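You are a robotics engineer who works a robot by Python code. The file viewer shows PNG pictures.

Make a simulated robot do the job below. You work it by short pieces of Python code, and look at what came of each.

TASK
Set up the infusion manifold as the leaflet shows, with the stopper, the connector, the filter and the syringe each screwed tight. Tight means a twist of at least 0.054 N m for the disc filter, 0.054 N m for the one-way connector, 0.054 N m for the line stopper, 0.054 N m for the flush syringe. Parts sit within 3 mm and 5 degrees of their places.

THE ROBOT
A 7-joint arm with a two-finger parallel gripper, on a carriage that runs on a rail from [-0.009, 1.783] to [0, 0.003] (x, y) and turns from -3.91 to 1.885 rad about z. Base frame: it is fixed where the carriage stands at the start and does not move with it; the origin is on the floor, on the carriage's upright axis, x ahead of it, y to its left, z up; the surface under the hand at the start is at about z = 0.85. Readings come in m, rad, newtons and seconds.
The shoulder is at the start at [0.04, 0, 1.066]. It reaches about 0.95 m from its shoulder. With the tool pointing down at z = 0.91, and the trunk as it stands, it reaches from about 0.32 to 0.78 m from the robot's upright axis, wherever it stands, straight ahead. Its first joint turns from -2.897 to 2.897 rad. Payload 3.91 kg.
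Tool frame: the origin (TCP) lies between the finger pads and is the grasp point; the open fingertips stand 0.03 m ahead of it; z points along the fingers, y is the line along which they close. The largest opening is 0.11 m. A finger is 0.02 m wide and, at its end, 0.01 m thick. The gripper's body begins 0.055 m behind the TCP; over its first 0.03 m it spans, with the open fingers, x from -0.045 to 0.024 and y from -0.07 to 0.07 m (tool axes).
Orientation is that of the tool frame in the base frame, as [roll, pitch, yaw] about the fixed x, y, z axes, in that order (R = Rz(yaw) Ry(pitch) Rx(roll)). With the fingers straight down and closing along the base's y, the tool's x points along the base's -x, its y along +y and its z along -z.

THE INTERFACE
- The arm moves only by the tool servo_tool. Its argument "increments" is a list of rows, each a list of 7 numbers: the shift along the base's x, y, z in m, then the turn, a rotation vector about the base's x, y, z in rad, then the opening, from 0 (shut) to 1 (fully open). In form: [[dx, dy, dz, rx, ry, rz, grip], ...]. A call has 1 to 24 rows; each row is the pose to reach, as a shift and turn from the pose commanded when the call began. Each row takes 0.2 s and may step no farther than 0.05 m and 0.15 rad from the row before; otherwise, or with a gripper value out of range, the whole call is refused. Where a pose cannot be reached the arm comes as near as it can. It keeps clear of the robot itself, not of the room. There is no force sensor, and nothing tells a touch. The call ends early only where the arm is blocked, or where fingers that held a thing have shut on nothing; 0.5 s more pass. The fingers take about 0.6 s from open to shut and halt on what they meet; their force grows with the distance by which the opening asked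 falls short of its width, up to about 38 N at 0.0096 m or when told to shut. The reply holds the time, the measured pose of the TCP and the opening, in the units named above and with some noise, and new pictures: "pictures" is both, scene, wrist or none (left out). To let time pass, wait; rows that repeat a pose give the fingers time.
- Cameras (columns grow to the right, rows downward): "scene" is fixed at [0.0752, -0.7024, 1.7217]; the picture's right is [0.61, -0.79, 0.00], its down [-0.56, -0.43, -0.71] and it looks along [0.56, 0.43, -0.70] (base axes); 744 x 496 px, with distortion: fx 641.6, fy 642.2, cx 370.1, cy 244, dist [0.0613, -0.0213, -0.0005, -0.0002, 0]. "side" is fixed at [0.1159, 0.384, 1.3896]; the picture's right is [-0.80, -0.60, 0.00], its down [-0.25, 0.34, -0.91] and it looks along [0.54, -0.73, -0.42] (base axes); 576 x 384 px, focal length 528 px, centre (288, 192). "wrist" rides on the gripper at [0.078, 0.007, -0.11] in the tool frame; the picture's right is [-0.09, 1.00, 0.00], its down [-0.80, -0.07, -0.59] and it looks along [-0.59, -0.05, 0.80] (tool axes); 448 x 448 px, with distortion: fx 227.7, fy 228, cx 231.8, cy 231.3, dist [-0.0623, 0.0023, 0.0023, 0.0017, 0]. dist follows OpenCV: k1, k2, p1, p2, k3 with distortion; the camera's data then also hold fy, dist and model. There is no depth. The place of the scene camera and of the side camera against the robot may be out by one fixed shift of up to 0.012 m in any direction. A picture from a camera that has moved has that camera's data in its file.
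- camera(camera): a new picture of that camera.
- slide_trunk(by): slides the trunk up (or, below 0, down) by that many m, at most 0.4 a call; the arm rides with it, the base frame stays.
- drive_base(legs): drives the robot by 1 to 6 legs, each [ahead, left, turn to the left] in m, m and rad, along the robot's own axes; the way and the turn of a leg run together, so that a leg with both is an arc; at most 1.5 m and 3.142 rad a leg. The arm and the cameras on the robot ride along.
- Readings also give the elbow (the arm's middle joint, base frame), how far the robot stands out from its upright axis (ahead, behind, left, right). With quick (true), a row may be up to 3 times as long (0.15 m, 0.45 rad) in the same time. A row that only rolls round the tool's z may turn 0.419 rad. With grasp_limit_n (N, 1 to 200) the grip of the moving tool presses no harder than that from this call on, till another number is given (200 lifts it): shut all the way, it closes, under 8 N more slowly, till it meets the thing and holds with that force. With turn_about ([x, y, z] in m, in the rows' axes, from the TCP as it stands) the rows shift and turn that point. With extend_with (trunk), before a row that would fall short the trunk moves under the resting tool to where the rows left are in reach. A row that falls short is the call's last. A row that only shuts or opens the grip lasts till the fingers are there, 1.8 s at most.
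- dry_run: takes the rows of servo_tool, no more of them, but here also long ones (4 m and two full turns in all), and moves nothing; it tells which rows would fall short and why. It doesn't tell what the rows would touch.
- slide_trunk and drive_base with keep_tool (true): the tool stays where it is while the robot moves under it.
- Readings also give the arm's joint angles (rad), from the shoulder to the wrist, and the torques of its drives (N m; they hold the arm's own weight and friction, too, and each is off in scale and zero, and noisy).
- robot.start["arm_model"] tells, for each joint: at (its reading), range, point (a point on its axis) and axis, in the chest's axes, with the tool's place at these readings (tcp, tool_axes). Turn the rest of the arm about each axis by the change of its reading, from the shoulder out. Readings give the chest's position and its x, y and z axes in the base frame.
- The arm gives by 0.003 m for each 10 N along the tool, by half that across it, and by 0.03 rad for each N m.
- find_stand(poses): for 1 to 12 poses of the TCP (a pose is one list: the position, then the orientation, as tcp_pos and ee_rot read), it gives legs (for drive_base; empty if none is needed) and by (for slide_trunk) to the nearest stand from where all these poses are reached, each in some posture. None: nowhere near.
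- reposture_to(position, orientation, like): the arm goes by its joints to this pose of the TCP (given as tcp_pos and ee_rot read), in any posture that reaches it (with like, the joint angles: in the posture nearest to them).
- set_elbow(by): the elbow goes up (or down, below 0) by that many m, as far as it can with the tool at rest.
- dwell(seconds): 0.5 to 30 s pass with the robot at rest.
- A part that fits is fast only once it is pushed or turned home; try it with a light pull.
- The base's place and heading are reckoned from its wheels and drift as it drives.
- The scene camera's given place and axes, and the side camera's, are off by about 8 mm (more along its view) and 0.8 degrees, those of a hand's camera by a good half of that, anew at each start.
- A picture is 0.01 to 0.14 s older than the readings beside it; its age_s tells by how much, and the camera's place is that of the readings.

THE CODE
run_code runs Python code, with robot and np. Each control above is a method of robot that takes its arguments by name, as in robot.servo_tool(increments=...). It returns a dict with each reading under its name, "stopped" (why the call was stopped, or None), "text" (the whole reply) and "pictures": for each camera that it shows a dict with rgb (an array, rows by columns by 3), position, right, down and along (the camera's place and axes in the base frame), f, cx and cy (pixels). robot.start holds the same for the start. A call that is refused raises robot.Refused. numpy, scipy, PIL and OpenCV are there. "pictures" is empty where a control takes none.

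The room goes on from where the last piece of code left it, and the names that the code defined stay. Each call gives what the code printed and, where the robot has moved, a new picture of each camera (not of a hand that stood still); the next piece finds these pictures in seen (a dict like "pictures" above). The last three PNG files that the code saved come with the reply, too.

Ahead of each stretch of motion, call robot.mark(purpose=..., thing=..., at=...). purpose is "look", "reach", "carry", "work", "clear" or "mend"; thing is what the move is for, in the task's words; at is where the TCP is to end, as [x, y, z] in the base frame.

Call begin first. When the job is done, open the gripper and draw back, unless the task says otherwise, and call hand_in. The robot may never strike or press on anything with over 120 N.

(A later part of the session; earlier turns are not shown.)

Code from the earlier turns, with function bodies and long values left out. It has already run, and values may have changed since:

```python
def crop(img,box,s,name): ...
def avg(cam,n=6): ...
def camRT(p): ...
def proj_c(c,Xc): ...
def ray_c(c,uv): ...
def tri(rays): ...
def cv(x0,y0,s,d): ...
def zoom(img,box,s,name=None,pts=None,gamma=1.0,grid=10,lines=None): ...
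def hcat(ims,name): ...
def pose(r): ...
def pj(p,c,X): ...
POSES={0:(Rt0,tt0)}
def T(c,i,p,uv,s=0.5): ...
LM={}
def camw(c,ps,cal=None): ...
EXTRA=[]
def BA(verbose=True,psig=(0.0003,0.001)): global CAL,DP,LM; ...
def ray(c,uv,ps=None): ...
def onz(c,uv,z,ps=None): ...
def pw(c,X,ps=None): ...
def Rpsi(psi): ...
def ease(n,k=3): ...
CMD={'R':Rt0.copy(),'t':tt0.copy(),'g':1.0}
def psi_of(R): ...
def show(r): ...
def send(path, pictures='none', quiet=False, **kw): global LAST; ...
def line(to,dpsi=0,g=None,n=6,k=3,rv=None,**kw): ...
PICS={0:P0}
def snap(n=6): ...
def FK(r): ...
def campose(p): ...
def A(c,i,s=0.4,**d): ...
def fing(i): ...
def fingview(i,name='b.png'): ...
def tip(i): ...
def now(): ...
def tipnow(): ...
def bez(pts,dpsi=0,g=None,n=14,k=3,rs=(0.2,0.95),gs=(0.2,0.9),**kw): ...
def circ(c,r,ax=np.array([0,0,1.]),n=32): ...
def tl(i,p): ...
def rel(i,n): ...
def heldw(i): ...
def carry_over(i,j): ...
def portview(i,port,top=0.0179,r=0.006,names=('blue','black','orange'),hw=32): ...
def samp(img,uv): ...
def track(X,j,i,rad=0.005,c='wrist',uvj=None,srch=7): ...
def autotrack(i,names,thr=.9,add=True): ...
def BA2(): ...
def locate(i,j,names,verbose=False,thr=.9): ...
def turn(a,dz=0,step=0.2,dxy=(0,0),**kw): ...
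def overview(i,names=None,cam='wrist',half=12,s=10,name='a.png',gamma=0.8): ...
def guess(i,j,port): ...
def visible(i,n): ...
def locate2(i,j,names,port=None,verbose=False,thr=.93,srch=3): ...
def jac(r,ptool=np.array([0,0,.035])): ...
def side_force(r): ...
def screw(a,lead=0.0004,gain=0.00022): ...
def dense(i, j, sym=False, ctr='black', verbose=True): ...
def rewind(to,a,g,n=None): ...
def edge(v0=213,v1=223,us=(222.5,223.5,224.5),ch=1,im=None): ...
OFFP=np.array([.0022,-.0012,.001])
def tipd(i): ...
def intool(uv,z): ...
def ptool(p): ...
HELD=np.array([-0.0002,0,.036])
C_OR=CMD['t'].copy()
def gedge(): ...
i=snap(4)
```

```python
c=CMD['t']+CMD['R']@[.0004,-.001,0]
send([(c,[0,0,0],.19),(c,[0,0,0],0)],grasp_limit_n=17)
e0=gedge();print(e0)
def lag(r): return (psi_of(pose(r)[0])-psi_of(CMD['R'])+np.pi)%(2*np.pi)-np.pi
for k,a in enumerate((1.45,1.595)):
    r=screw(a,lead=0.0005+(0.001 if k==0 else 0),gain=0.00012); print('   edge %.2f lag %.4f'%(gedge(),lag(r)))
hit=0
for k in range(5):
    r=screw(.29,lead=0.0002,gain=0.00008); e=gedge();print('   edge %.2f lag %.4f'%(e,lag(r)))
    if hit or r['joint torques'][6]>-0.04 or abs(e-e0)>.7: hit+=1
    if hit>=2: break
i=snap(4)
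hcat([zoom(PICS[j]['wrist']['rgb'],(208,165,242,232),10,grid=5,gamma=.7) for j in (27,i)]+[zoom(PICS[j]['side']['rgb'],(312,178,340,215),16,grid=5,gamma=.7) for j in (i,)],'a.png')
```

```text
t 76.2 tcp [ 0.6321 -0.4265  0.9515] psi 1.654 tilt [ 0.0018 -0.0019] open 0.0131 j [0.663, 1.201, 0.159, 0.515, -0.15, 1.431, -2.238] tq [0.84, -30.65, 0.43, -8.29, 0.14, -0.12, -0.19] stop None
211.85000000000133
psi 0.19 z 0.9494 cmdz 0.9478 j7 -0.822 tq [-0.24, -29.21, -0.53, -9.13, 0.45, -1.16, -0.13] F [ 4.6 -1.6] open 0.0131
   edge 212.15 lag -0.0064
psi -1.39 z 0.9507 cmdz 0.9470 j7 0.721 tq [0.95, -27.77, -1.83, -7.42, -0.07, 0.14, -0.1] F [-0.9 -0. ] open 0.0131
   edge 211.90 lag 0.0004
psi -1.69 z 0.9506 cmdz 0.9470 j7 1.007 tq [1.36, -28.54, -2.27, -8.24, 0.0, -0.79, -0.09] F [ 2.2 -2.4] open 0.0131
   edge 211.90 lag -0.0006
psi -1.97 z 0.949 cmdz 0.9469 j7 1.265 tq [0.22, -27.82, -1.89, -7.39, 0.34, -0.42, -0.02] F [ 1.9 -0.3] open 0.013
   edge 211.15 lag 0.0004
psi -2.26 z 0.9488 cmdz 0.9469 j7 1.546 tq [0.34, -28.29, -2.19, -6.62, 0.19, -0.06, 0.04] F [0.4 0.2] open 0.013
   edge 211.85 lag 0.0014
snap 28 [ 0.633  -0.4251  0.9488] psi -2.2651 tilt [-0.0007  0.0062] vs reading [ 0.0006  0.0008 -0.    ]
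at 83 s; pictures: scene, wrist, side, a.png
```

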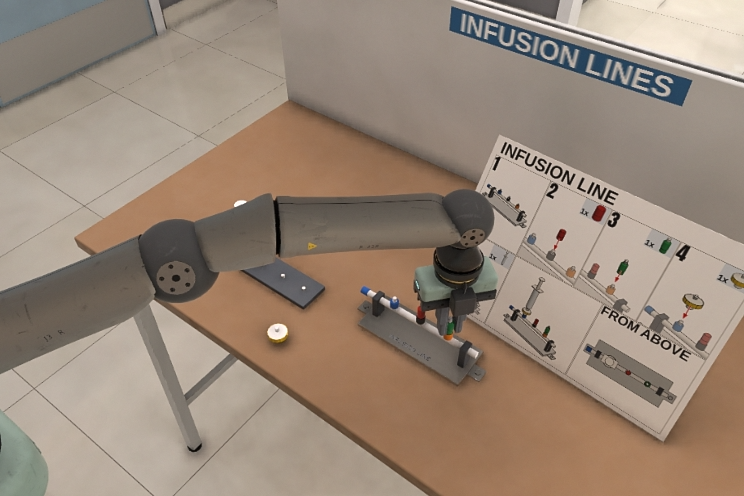

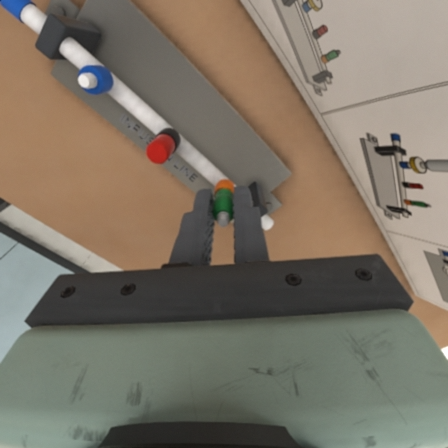

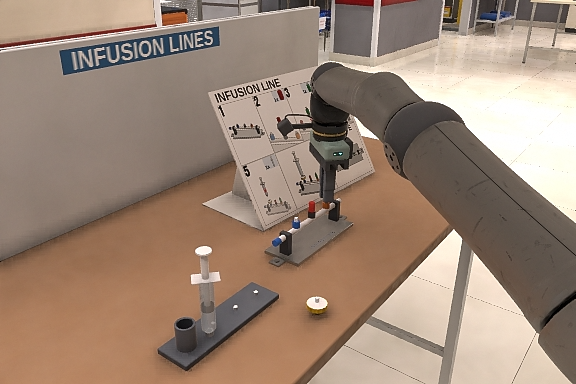

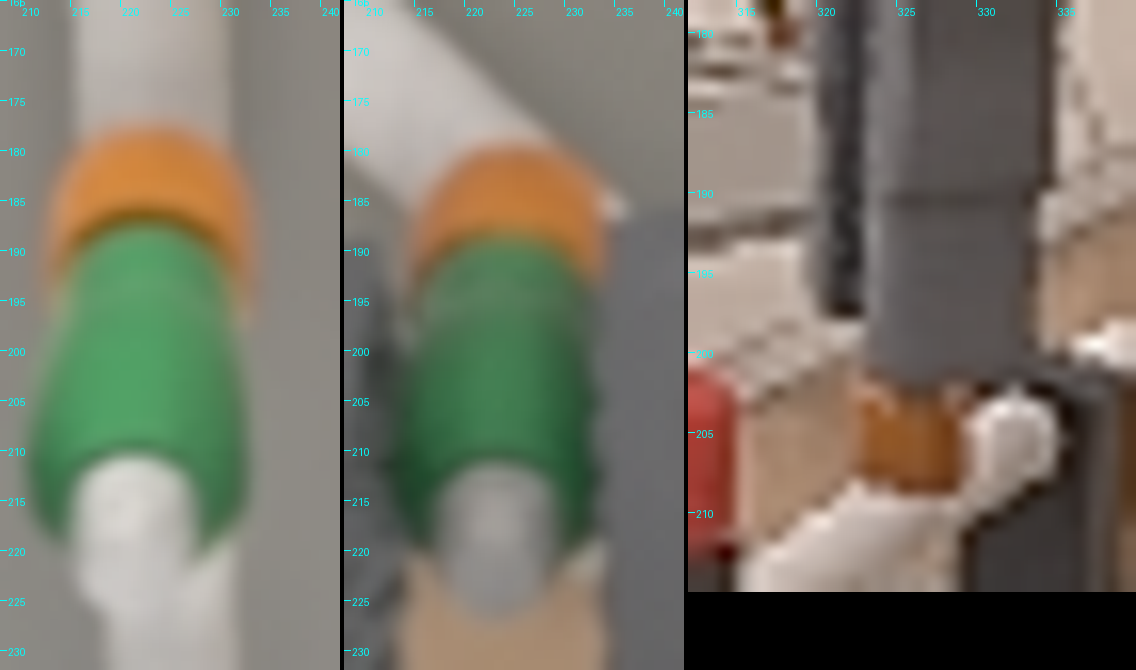

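```python
c=CMD['t'].copy()
r=line(c+[0,0,.0045],n=2,k=1); print(gedge())
if r['tcp_pos'][2]<0.951:
    robot.mark(purpose='clear',thing='one-way connector',at=[0.632,-0.426,0.985])
    c[2]+=.001
    send([(c,[0,0,0],.28),(c,[0,0,0],.28),(c+[0,0,.005],[0,0,0],.28),(c+[0,0,.018],[0,0,0],.28),(c+[0,0,.036],[0,0,0],.28)])
    tgt=LM['filt']+[0,0,.042]-OFFP;c=CMD['t']
    robot.mark(purpose='reach',thing='disc filter',at=[0.493,-0.185,0.887])
    dpsi=2.3-psi_of(CMD['R'])
    path=bez([c+[-.01,.01,.045],tgt+[0,0,.13],tgt+[0,0,.06],tgt],dpsi,g=.47,n=19,k=4,rs=(0.0,0.88))
    send(path,quick=True)
    i=snap(); DP[i]=(POSES[i][0],CMD['t']+OFFP)
    overview(i,['filt','p1','p2','p3','rB','rC','mA','mB','mD','blue'],half=14);fingview(i)
    zoom(PICS[i]['wrist']['rgb'],(190,150,260,225),12,'c.png',grid=5,gamma=1.2)
```

```text
t 83.9 tcp [ 0.6325 -0.4259  0.9488] psi -2.264 tilt [-0.0008  0.0046] open 0.013 j [0.532, 1.22, -0.382, 0.51, 0.363, 1.45, 1.546] tq [0.73, -34.35, -2.5, -10.42, 0.12, 0.07, -0.02] stop None
211.85000000000133
t 85.4 tcp [ 0.6305 -0.4253  0.9825] psi -2.264 tilt [ 0.0064 -0.0027] open 0.0316 j [0.538, 1.19, -0.384, 0.473, 0.358, 1.504, 1.553] tq [0.53, -30.37, -2.09, -8.29, 0.14, 0.08, -0.08] stop None
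t 89.5 tcp [ 0.4912 -0.1851  0.918 ] psi 2.305 tilt [0.0005 0.0018] open 0.0505 j [0.756, 0.583, 0.466, 1.902, -0.374, 0.742, -2.379] tq [0.81, -19.38, 1.83, -5.91, 0.16, -0.1, -0.08] stop None
snap 29 [ 0.4943 -0.1833  0.9168] psi 2.3055 tilt [-0.0002  0.0004] vs reading [ 0.0031  0.0018 -0.0012]
at 90 s; pictures: scene, wrist, side, a.png, b.png, c.png
```

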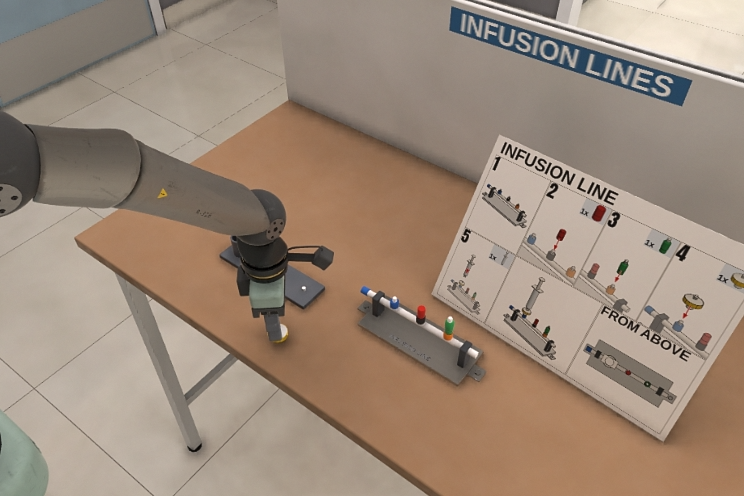

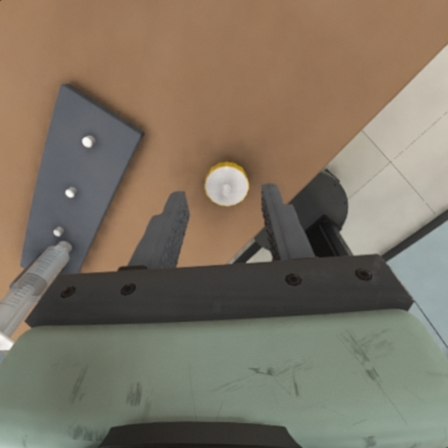

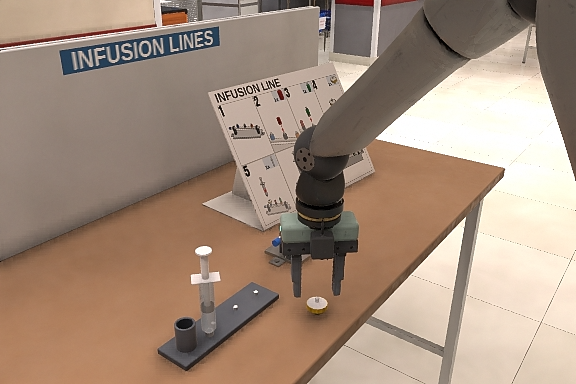

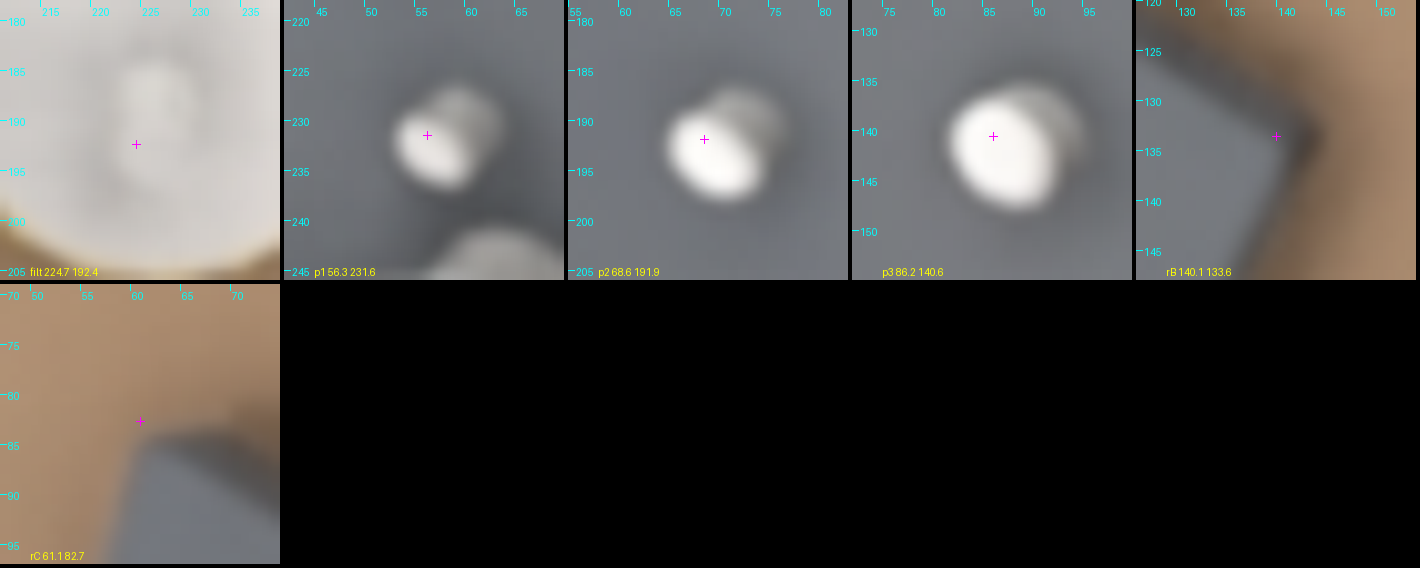

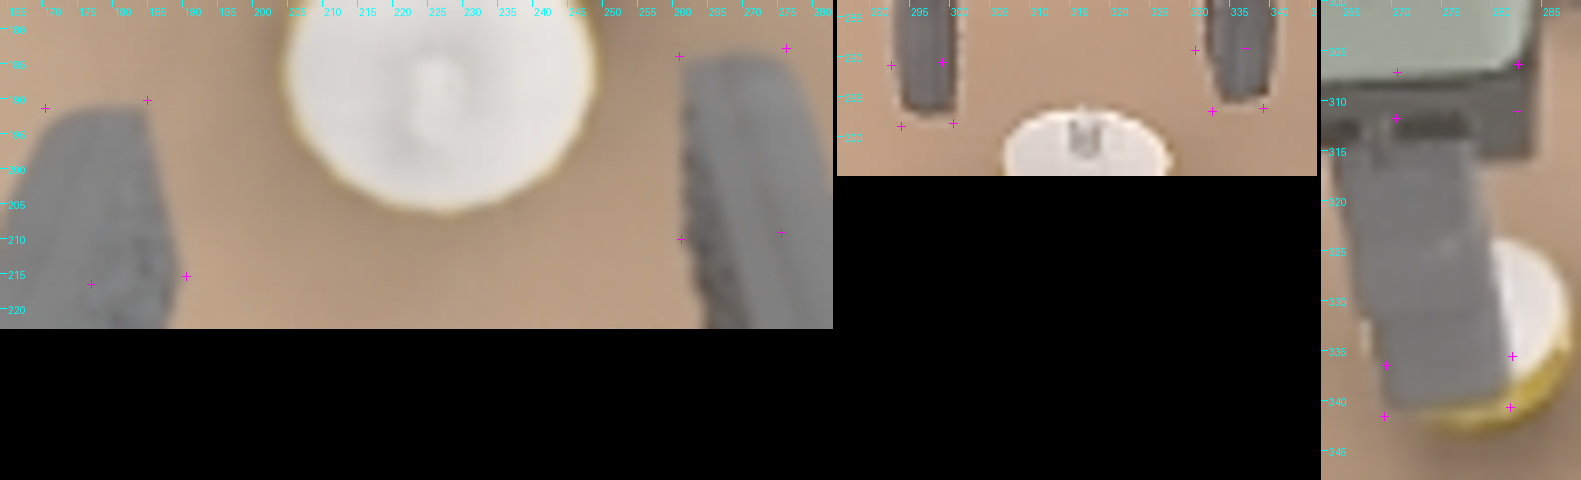

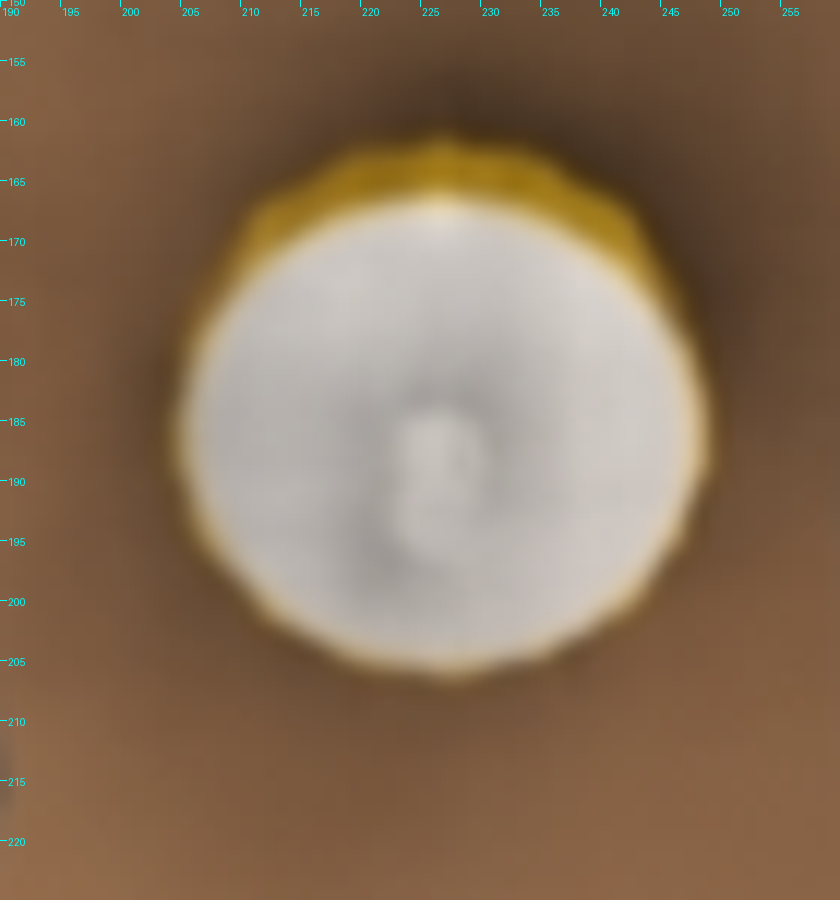

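```python
A('wrist',29,.3,p1=(56.8,233.0),p2=(69.7,193.6),p3=(87.0,142.4),fd=(226.6,186.6));A('wrist',29,.5,filt=(226.3,193.2),rB=(141.2,134.8),rC=(61.4,84.3))
A('side',0,.4,fd=(317.2,303.0));A('scene',0,.4,fd=(277.7,331.7));A('wrist',0,.4,fd=(157.2,127.8))
T('side',29,[-.01,0,.03],(317.2,296.8),.4);T('scene',29,[0,.0353,.03],(275.6,340.8),.4)
BA2();print(rel(29,'filt')*1000,rel(29,'fd')*1000,LM['filt'],LM['fd'],DP[29][1]-CMD['t'])
fc=(LM['filt']+2*LM['fd'])/3
goal=np.array([*fc[:2],0.8565]);print(goal-tipd(29))
line(CMD['t']+goal-tipd(29),0,0.40,5,2)
i=snap()
zf=.8865-LM['fd'][2]
L=[circ([0,0,z],r) for z,r in((zf,.016),(.8865-LM['filt'][2],.003))]
zoom(PICS[i]['wrist']['rgb'],(185,170,265,245),11,'a.png',grid=5,gamma=1,lines=[ptool(l) for l in L]);print(ptool([0,0,zf]))
fingview(i)
```

```text
[-0.0461  1.2019 40.6524] [ 0.4976  1.4354 50.4365] [ 0.4932 -0.1849  0.8778] [ 0.4934 -0.1855  0.868 ] [ 0.0033 -0.0005 -0.0006]
[-0.0008 -0.0011 -0.032 ]
t 90.9 tcp [ 0.4919 -0.1862  0.8877] psi 2.303 tilt [0.0005 0.0018] open 0.0444 j [0.733, 0.639, 0.435, 1.911, -0.41, 0.681, -2.353] tq [0.46, -19.52, 1.79, -5.89, 0.11, -0.01, -0.13] stop None
snap 30 [ 0.494  -0.1842  0.8873] psi 2.3019 tilt [-0.0008  0.0014] vs reading [ 0.0021  0.002  -0.0004]
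[223.7781 209.1754]
at 91 s; pictures: scene, wrist, side, a.png, b.png
```

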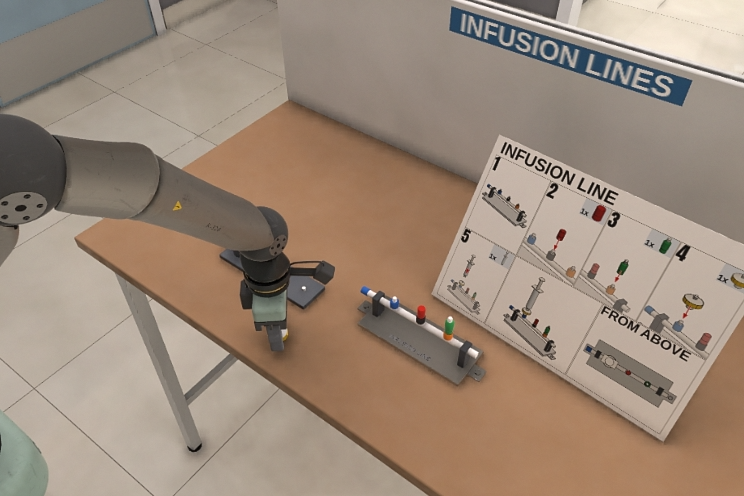

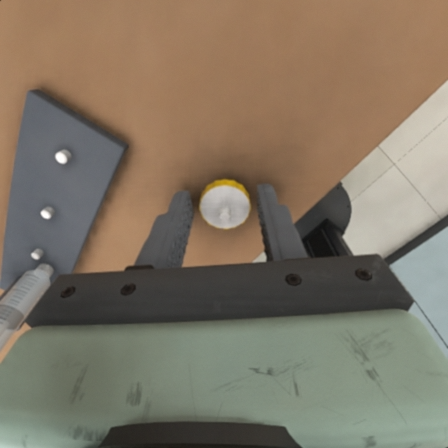

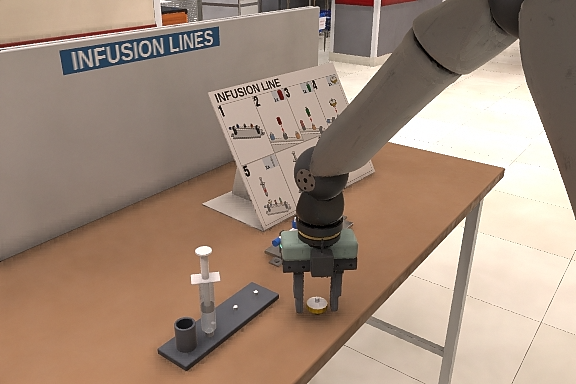

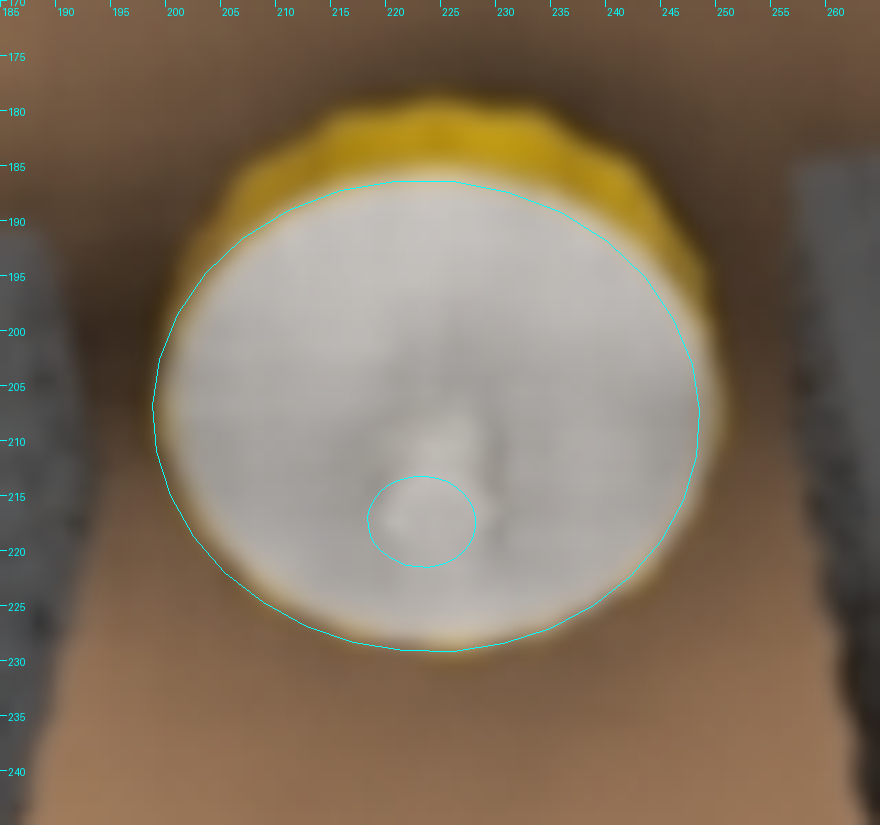

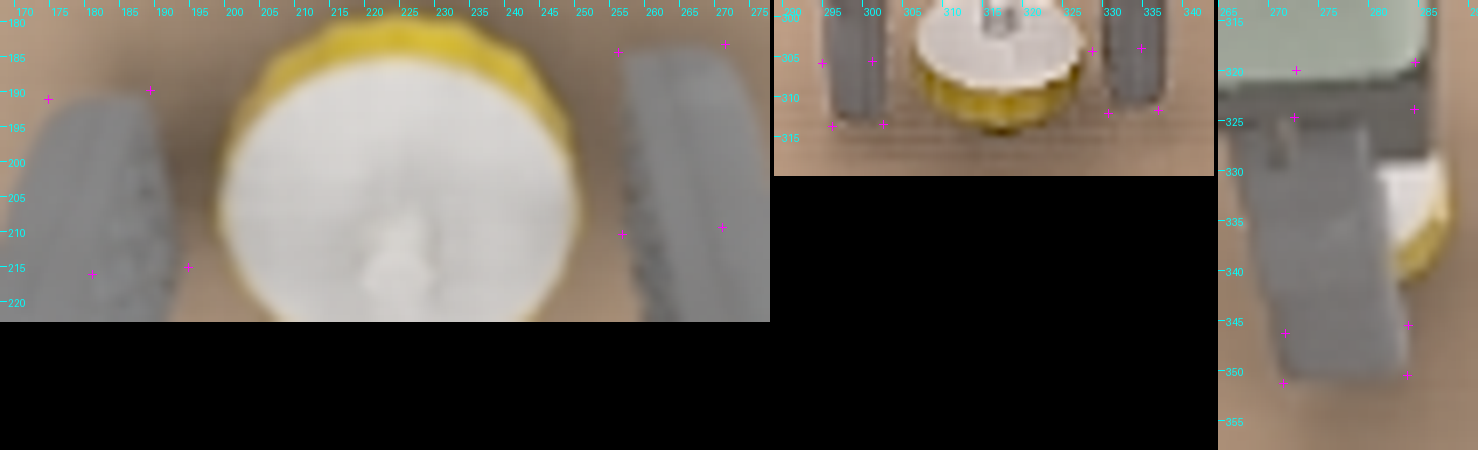

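```python
c=CMD['t']+CMD['R']@[.0003,0.0007,0]
r=send([(c,[0,0,0],.35),(c,[0,0,0],0)],grasp_limit_n=8)
i=snap(4)
if 0.028<r['opening']<0.037:
    HELD=np.array([0,0,.0365])
    tgt=LM['blue']+[0,0,HELD[2]+0.010]-np.array([.0042,.001,.0006]);c=CMD['t']
    robot.mark(purpose='carry',thing='disc filter',at=[0.633,-0.320,0.954])
    send(bez([c+[0,0,.11],tgt+[-.02,.02,.06],tgt+[0,0,.04],tgt],0,n=13,k=4))
    i=snap();DP[i]=(POSES[i][0],CMD['t']+[.0042,.001,.0006])
    LM['stp']=LM['black']+[0,0,.0112];LM['con']=LM['orange']+[0,0,.0268]
    overview(i,['stp','con','mB','mC','mA','mD','lf','rC','rB'],half=14,name='c.png')
    portview(i,'blue',top=None,names=('blue',))
    hcat([zoom(PICS[j]['wrist']['rgb'],(190,160,260,240),10,grid=5,gamma=1,lines=[ptool(l) for l in L]) for j in(i-1,i)],'b.png')
```

```text
t 92.1 tcp [ 0.4923 -0.1852  0.887 ] psi 2.303 tilt [0.0005 0.0018] open 0.0325 j [0.733, 0.637, 0.435, 1.913, -0.41, 0.681, -2.353] tq [0.58, -19.26, 1.96, -5.89, 0.09, 0.02, -0.12] stop None
snap 31 [ 0.493  -0.1852  0.8884] psi 2.3028 tilt [0.0004 0.0015] vs reading [ 0.0007 -0.      0.0014]
t 95.2 tcp [ 0.6309 -0.3234  0.9649] psi 2.303 tilt [0.0005 0.0018] open 0.0323 j [0.714, 0.955, 0.449, 1.031, -0.386, 1.23, -2.609] tq [0.34, -27.19, 2.56, -7.46, 0.08, -0.11, -0.07] stop None
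snap 32 [ 0.6309 -0.3218  0.9652] psi 2.3031 tilt [-0.0001  0.0013] vs reading [0.     0.0016 0.0003]
blue [224.833  189.6617]
at 95 s; pictures: scene, wrist, side, c.png, a.png, b.png
```

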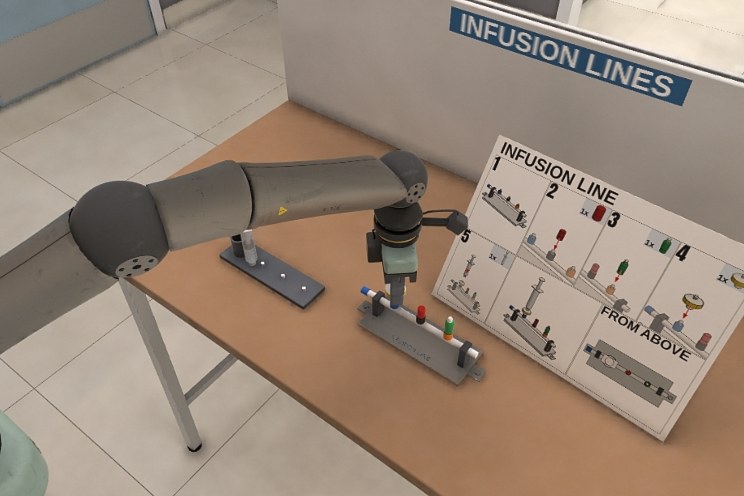

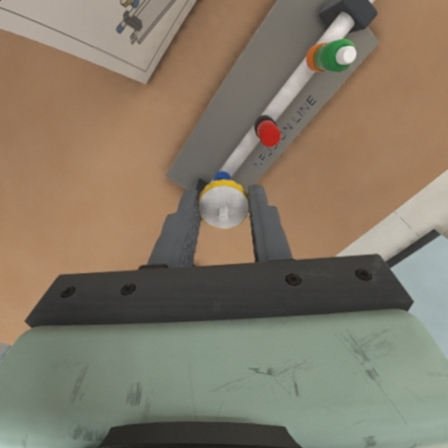

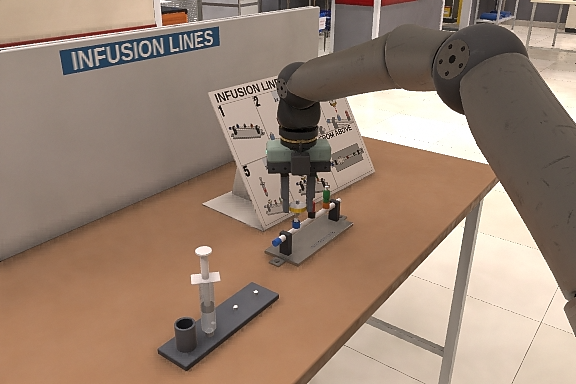

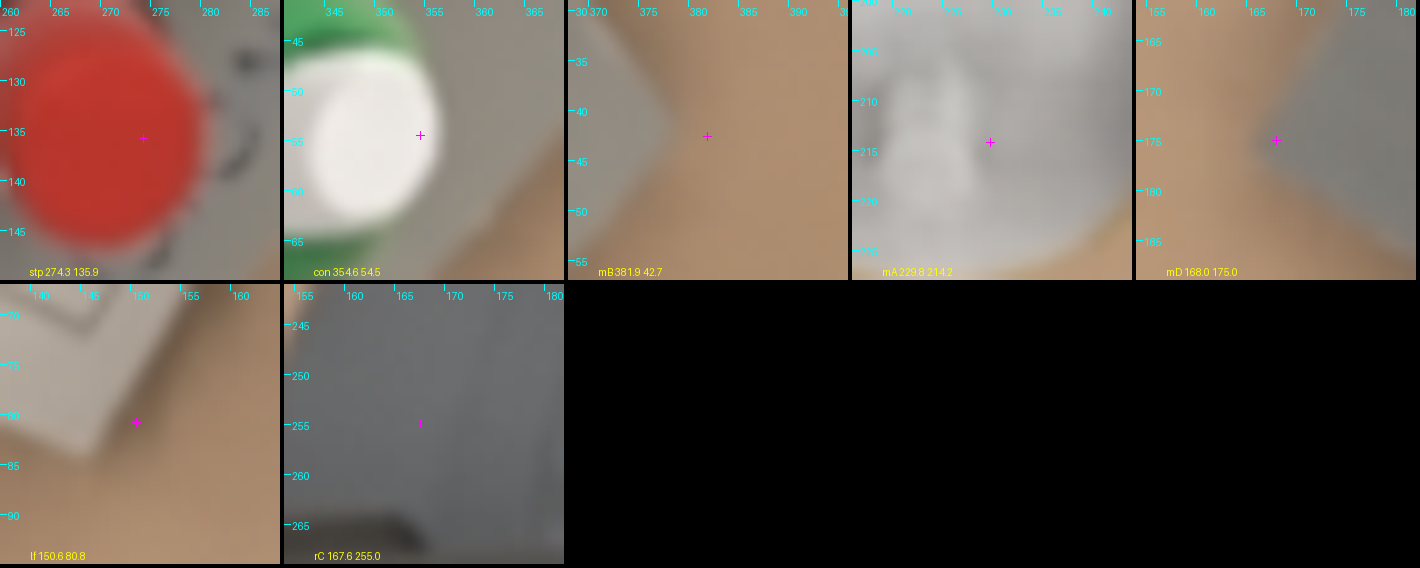

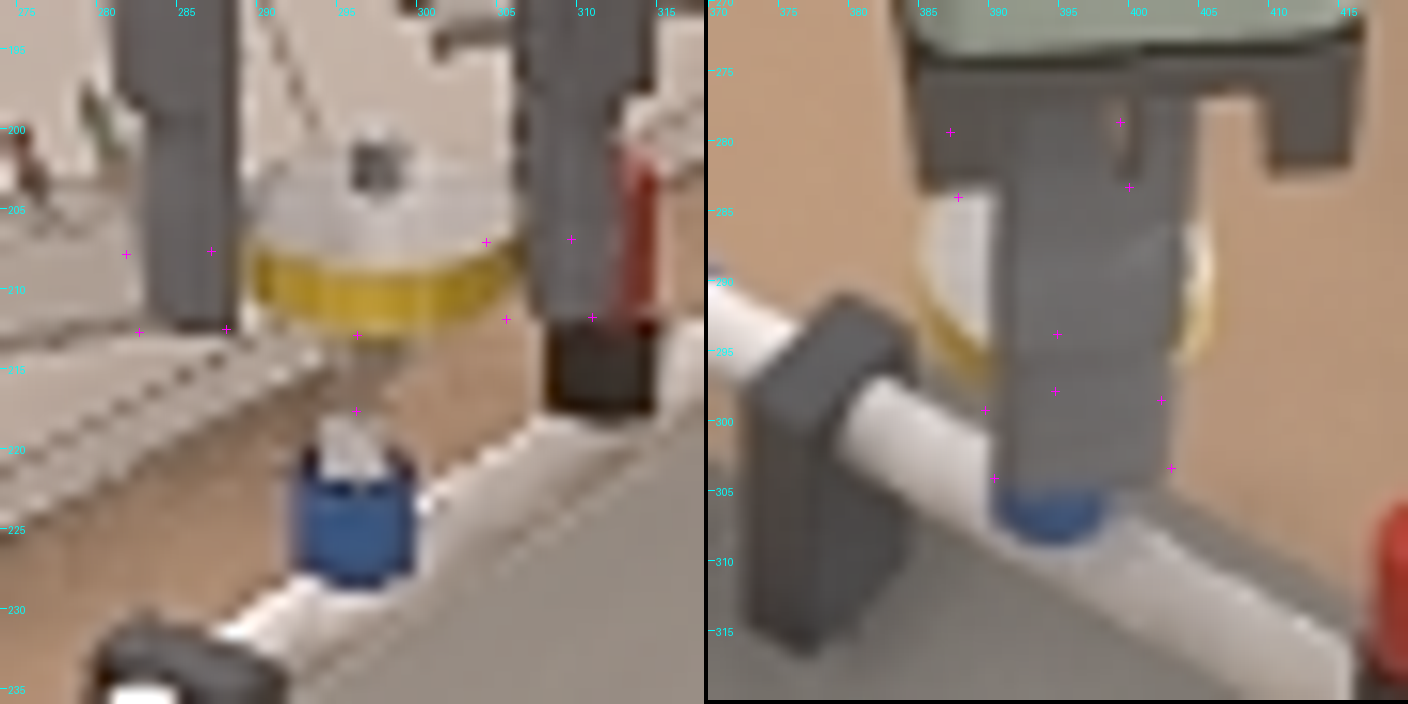

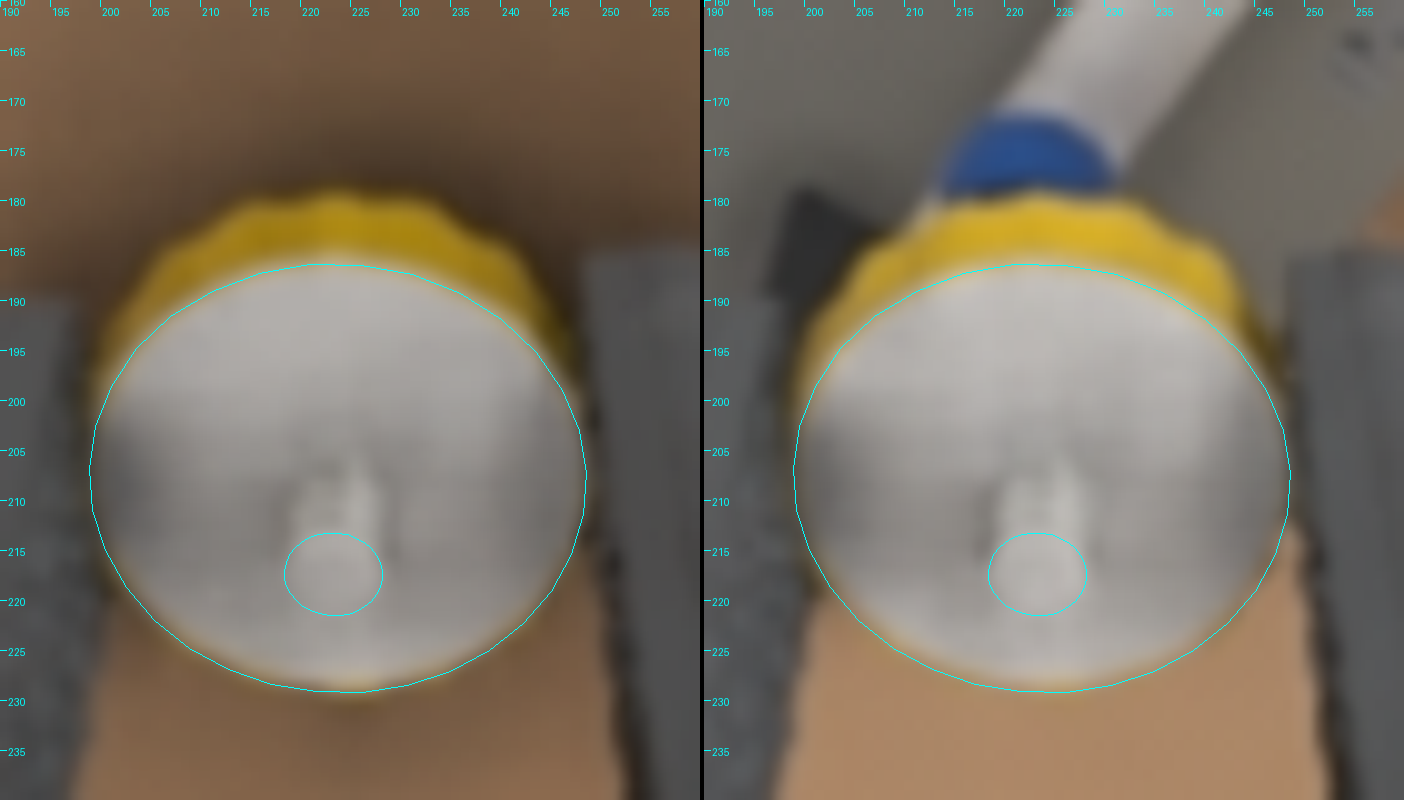

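```python
A('wrist',32,.4,stp=(270.6,136.2),con=(350.3,54.7));A('wrist',32,.5,mB=(379.6,42.9),mD=(165.3,175.9))
A('side',22,.4,stp=(311.9,202.2))
EXTRA.append(lambda L:np.r_[(L['stp']-L['black'])[:2]/.0003,(L['con']-L['orange'])[:2]/.0003,((L['con']-L['stp'])[2]-(L['green']-L['red'])[2])/.0004])
T('side',32,[-.01,0,.03],(298.0,212.4),.4);T('side',32,[0,0,.019],(297.8,205.3),.4);T('scene',32,[0,.026,.03],(396.5,305.0),.4)
BA2();print(rel(32,'blue')*1000,LM['stp']-LM['black'],LM['con']-LM['orange'],DP[32][0][:,2])
for j,n,v in((5,'black',172.4),(6,'black',176.6),(7,'black',177.9),(22,'orange',166.9),(32,'blue',171.0)):
    print(j,v,ptool(rel(j,n)+[.0072,0,.018]))
```

```text
[ 0.1736 -2.3085 45.6296] [ 0.0001 -0.0001  0.0117] [-0.      0.0001  0.0269] [ 0.0005 -0.     -1.    ]
5 172.4 [224.7142 172.7214]
6 176.6 [223.8568 176.9913]
7 177.9 [224.1358 178.2513]
22 166.9 [223.982  167.9375]
32 171.0 [221.4209 171.8455]
at 95 s; pictures: none, as the robot has not moved
```

```python
HELD=np.array([0.0001,0,.0365])
line(CMD['t']+CMD['R']@[.0002,-.0021,.0068],n=3,k=2)
i=snap();FN=['stp','con','mB','mD','lf'];ob=locate2(i,32,FN,verbose=True,srch=6,thr=.9)
print((rel(i,'blue')-HELD)*1000,ptool(rel(i,'blue')+[.0072,0,.018]));portview(i,'blue',top=None,names=('blue',),hw=36)
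```

```text
t 96.2 tcp [ 0.6319 -0.3217  0.9594] psi 2.303 tilt [0.0005 0.0018] open 0.0323 j [0.709, 0.962, 0.447, 1.037, -0.387, 1.22, -2.604] tq [0.96, -27.59, 2.46, -7.48, 0.14, -0.03, -0.16] stop None
snap 33 [ 0.6334 -0.3194  0.9599] psi 2.3055 tilt [-0.0001  0.0009] vs reading [0.0015 0.0023 0.0005]
   stp [276.8235 137.2034] q 0.976 [-1.1452 -0.9137]
   con [362.6132  51.7969] q 0.988 [-0.7977 -2.2827]
   mB [387.6015  41.0763] q 0.986 [-0.0224 -1.5392]
   mD [166.3733 176.9812] q 0.989 [-1.0617 -0.2783]
   lf [148.3998  80.0341] q 0.998 [-1.3531 -0.6172]
locate 33 5 corr [-0.0004 -0.0016 -0.0014 -0.0011  0.     -0.0007] rms 0.07
[0.8704 0.3362 3.063 ] [224.4612 173.5879]
blue [224.8763 192.7948]
at 96 s; pictures: scene, wrist, side, a.png, b.png
```

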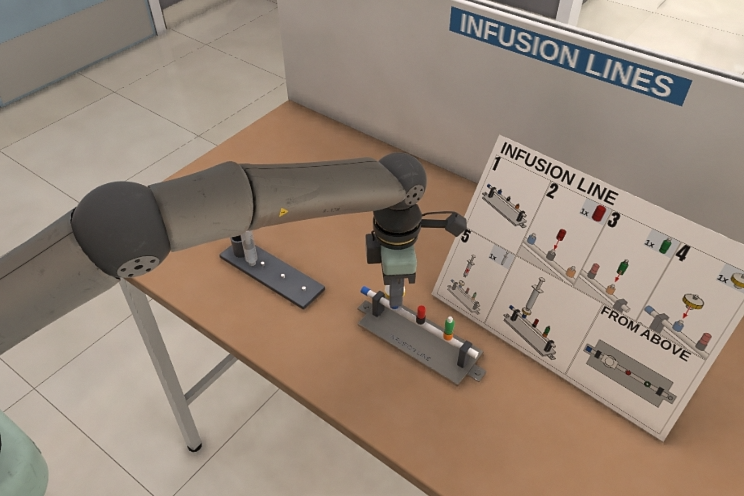

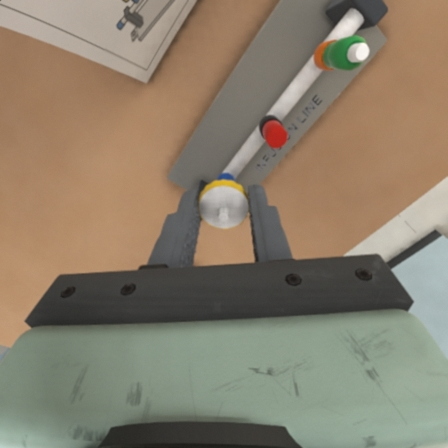

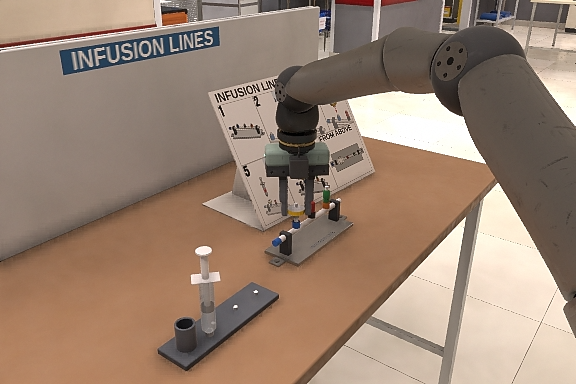

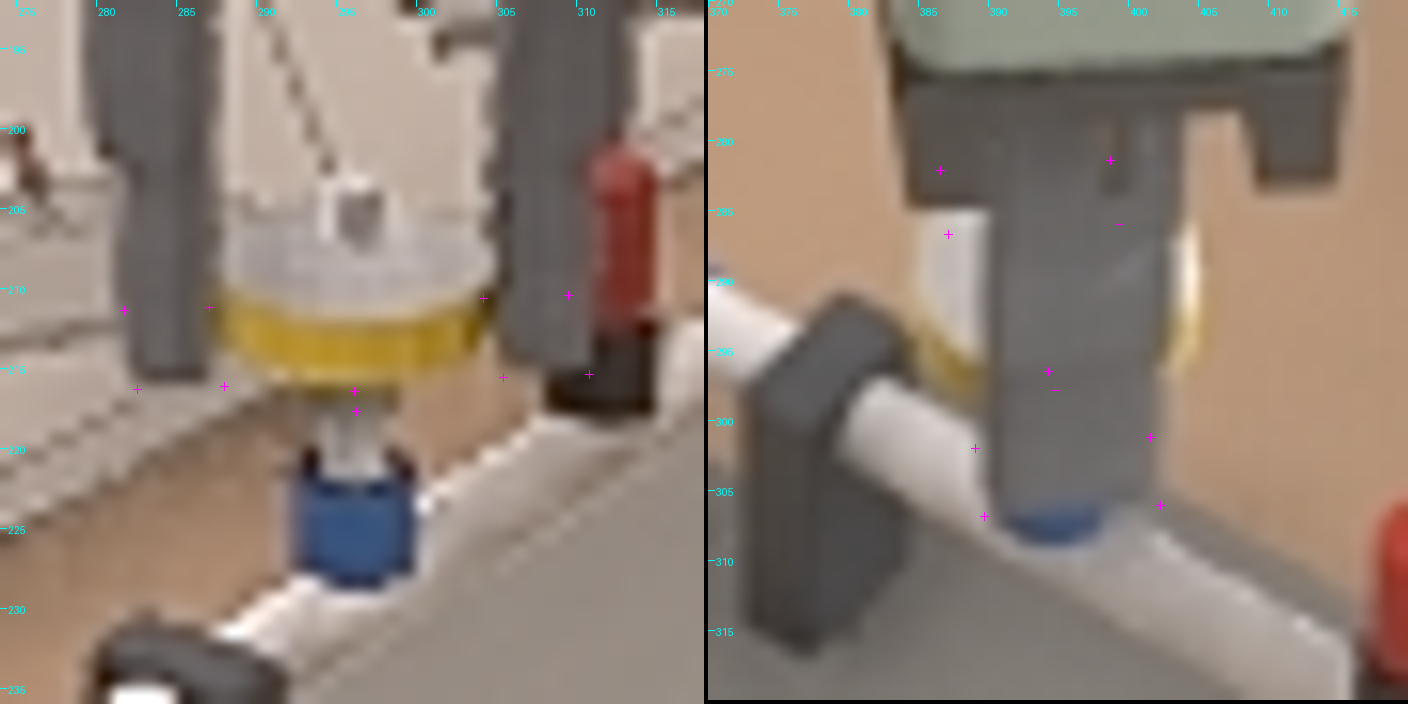

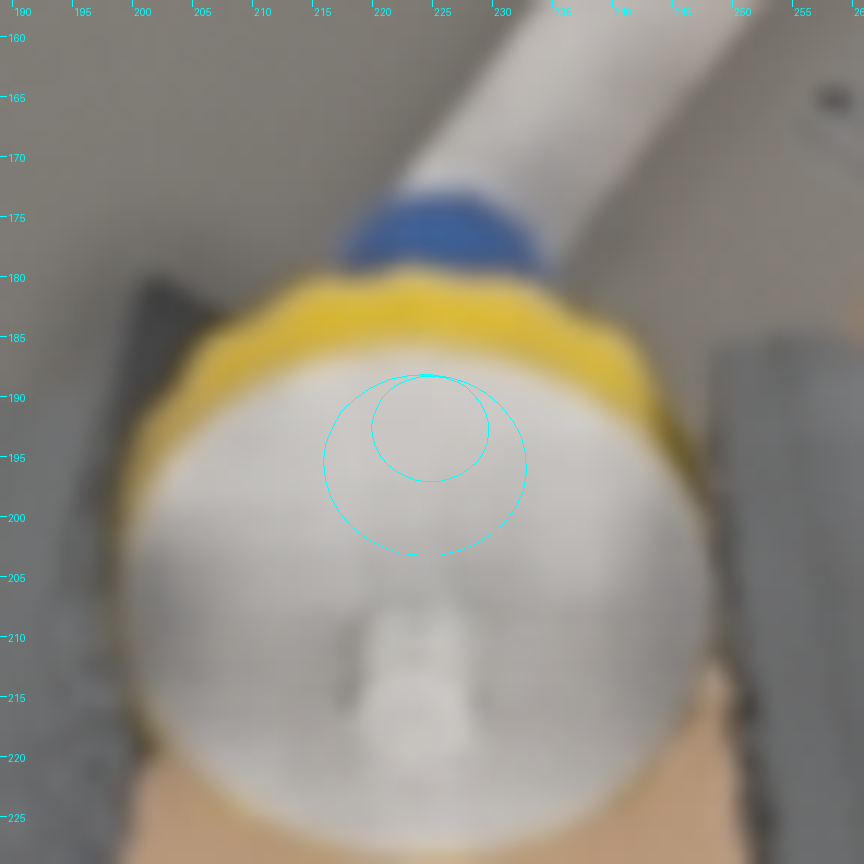

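```python
c=CMD['t']+CMD['R']@[.0008,.0006,0]
send([(c+[0,0,-z],[0,0,0],0) for z in(.001,.0022,.0036,.005,.0064)])
i=snap();ob=locate2(i,33,FN,srch=6,thr=.9)
print((rel(i,'blue')-HELD)*1000,ptool(rel(i,'blue')+[.0072,0,.018]));portview(i,'blue',top=None,names=('blue',),hw=36)
hcat([zoom(PICS[j]['wrist']['rgb'],(190,160,260,240),10,grid=5,gamma=1,lines=[ptool(l) for l in L]) for j in(i-1,i)],'b.png')
```

```text
t 97.4 tcp [ 0.6323 -0.3209  0.9568] psi 2.302 tilt [-0.0033 -0.0002] open 0.0328 j [0.707, 0.969, 0.445, 1.03, -0.389, 1.218, -2.604] tq [-0.85, -21.25, 2.47, -5.22, 0.42, -0.66, -0.09] stop None
snap 34 [ 0.6331 -0.3197  0.957 ] psi 2.3015 tilt [-0.001  -0.0001] vs reading [0.0008 0.0012 0.0002]
locate 34 5 corr [ 0.0014 -0.0015  0.0008  0.0005 -0.0009  0.0004] rms 0.07
[-0.0748 -0.2011  0.6815] [223.8064 176.0393]
blue [224.1837 195.5795]
at 97 s; pictures: scene, wrist, side, a.png, b.png
```

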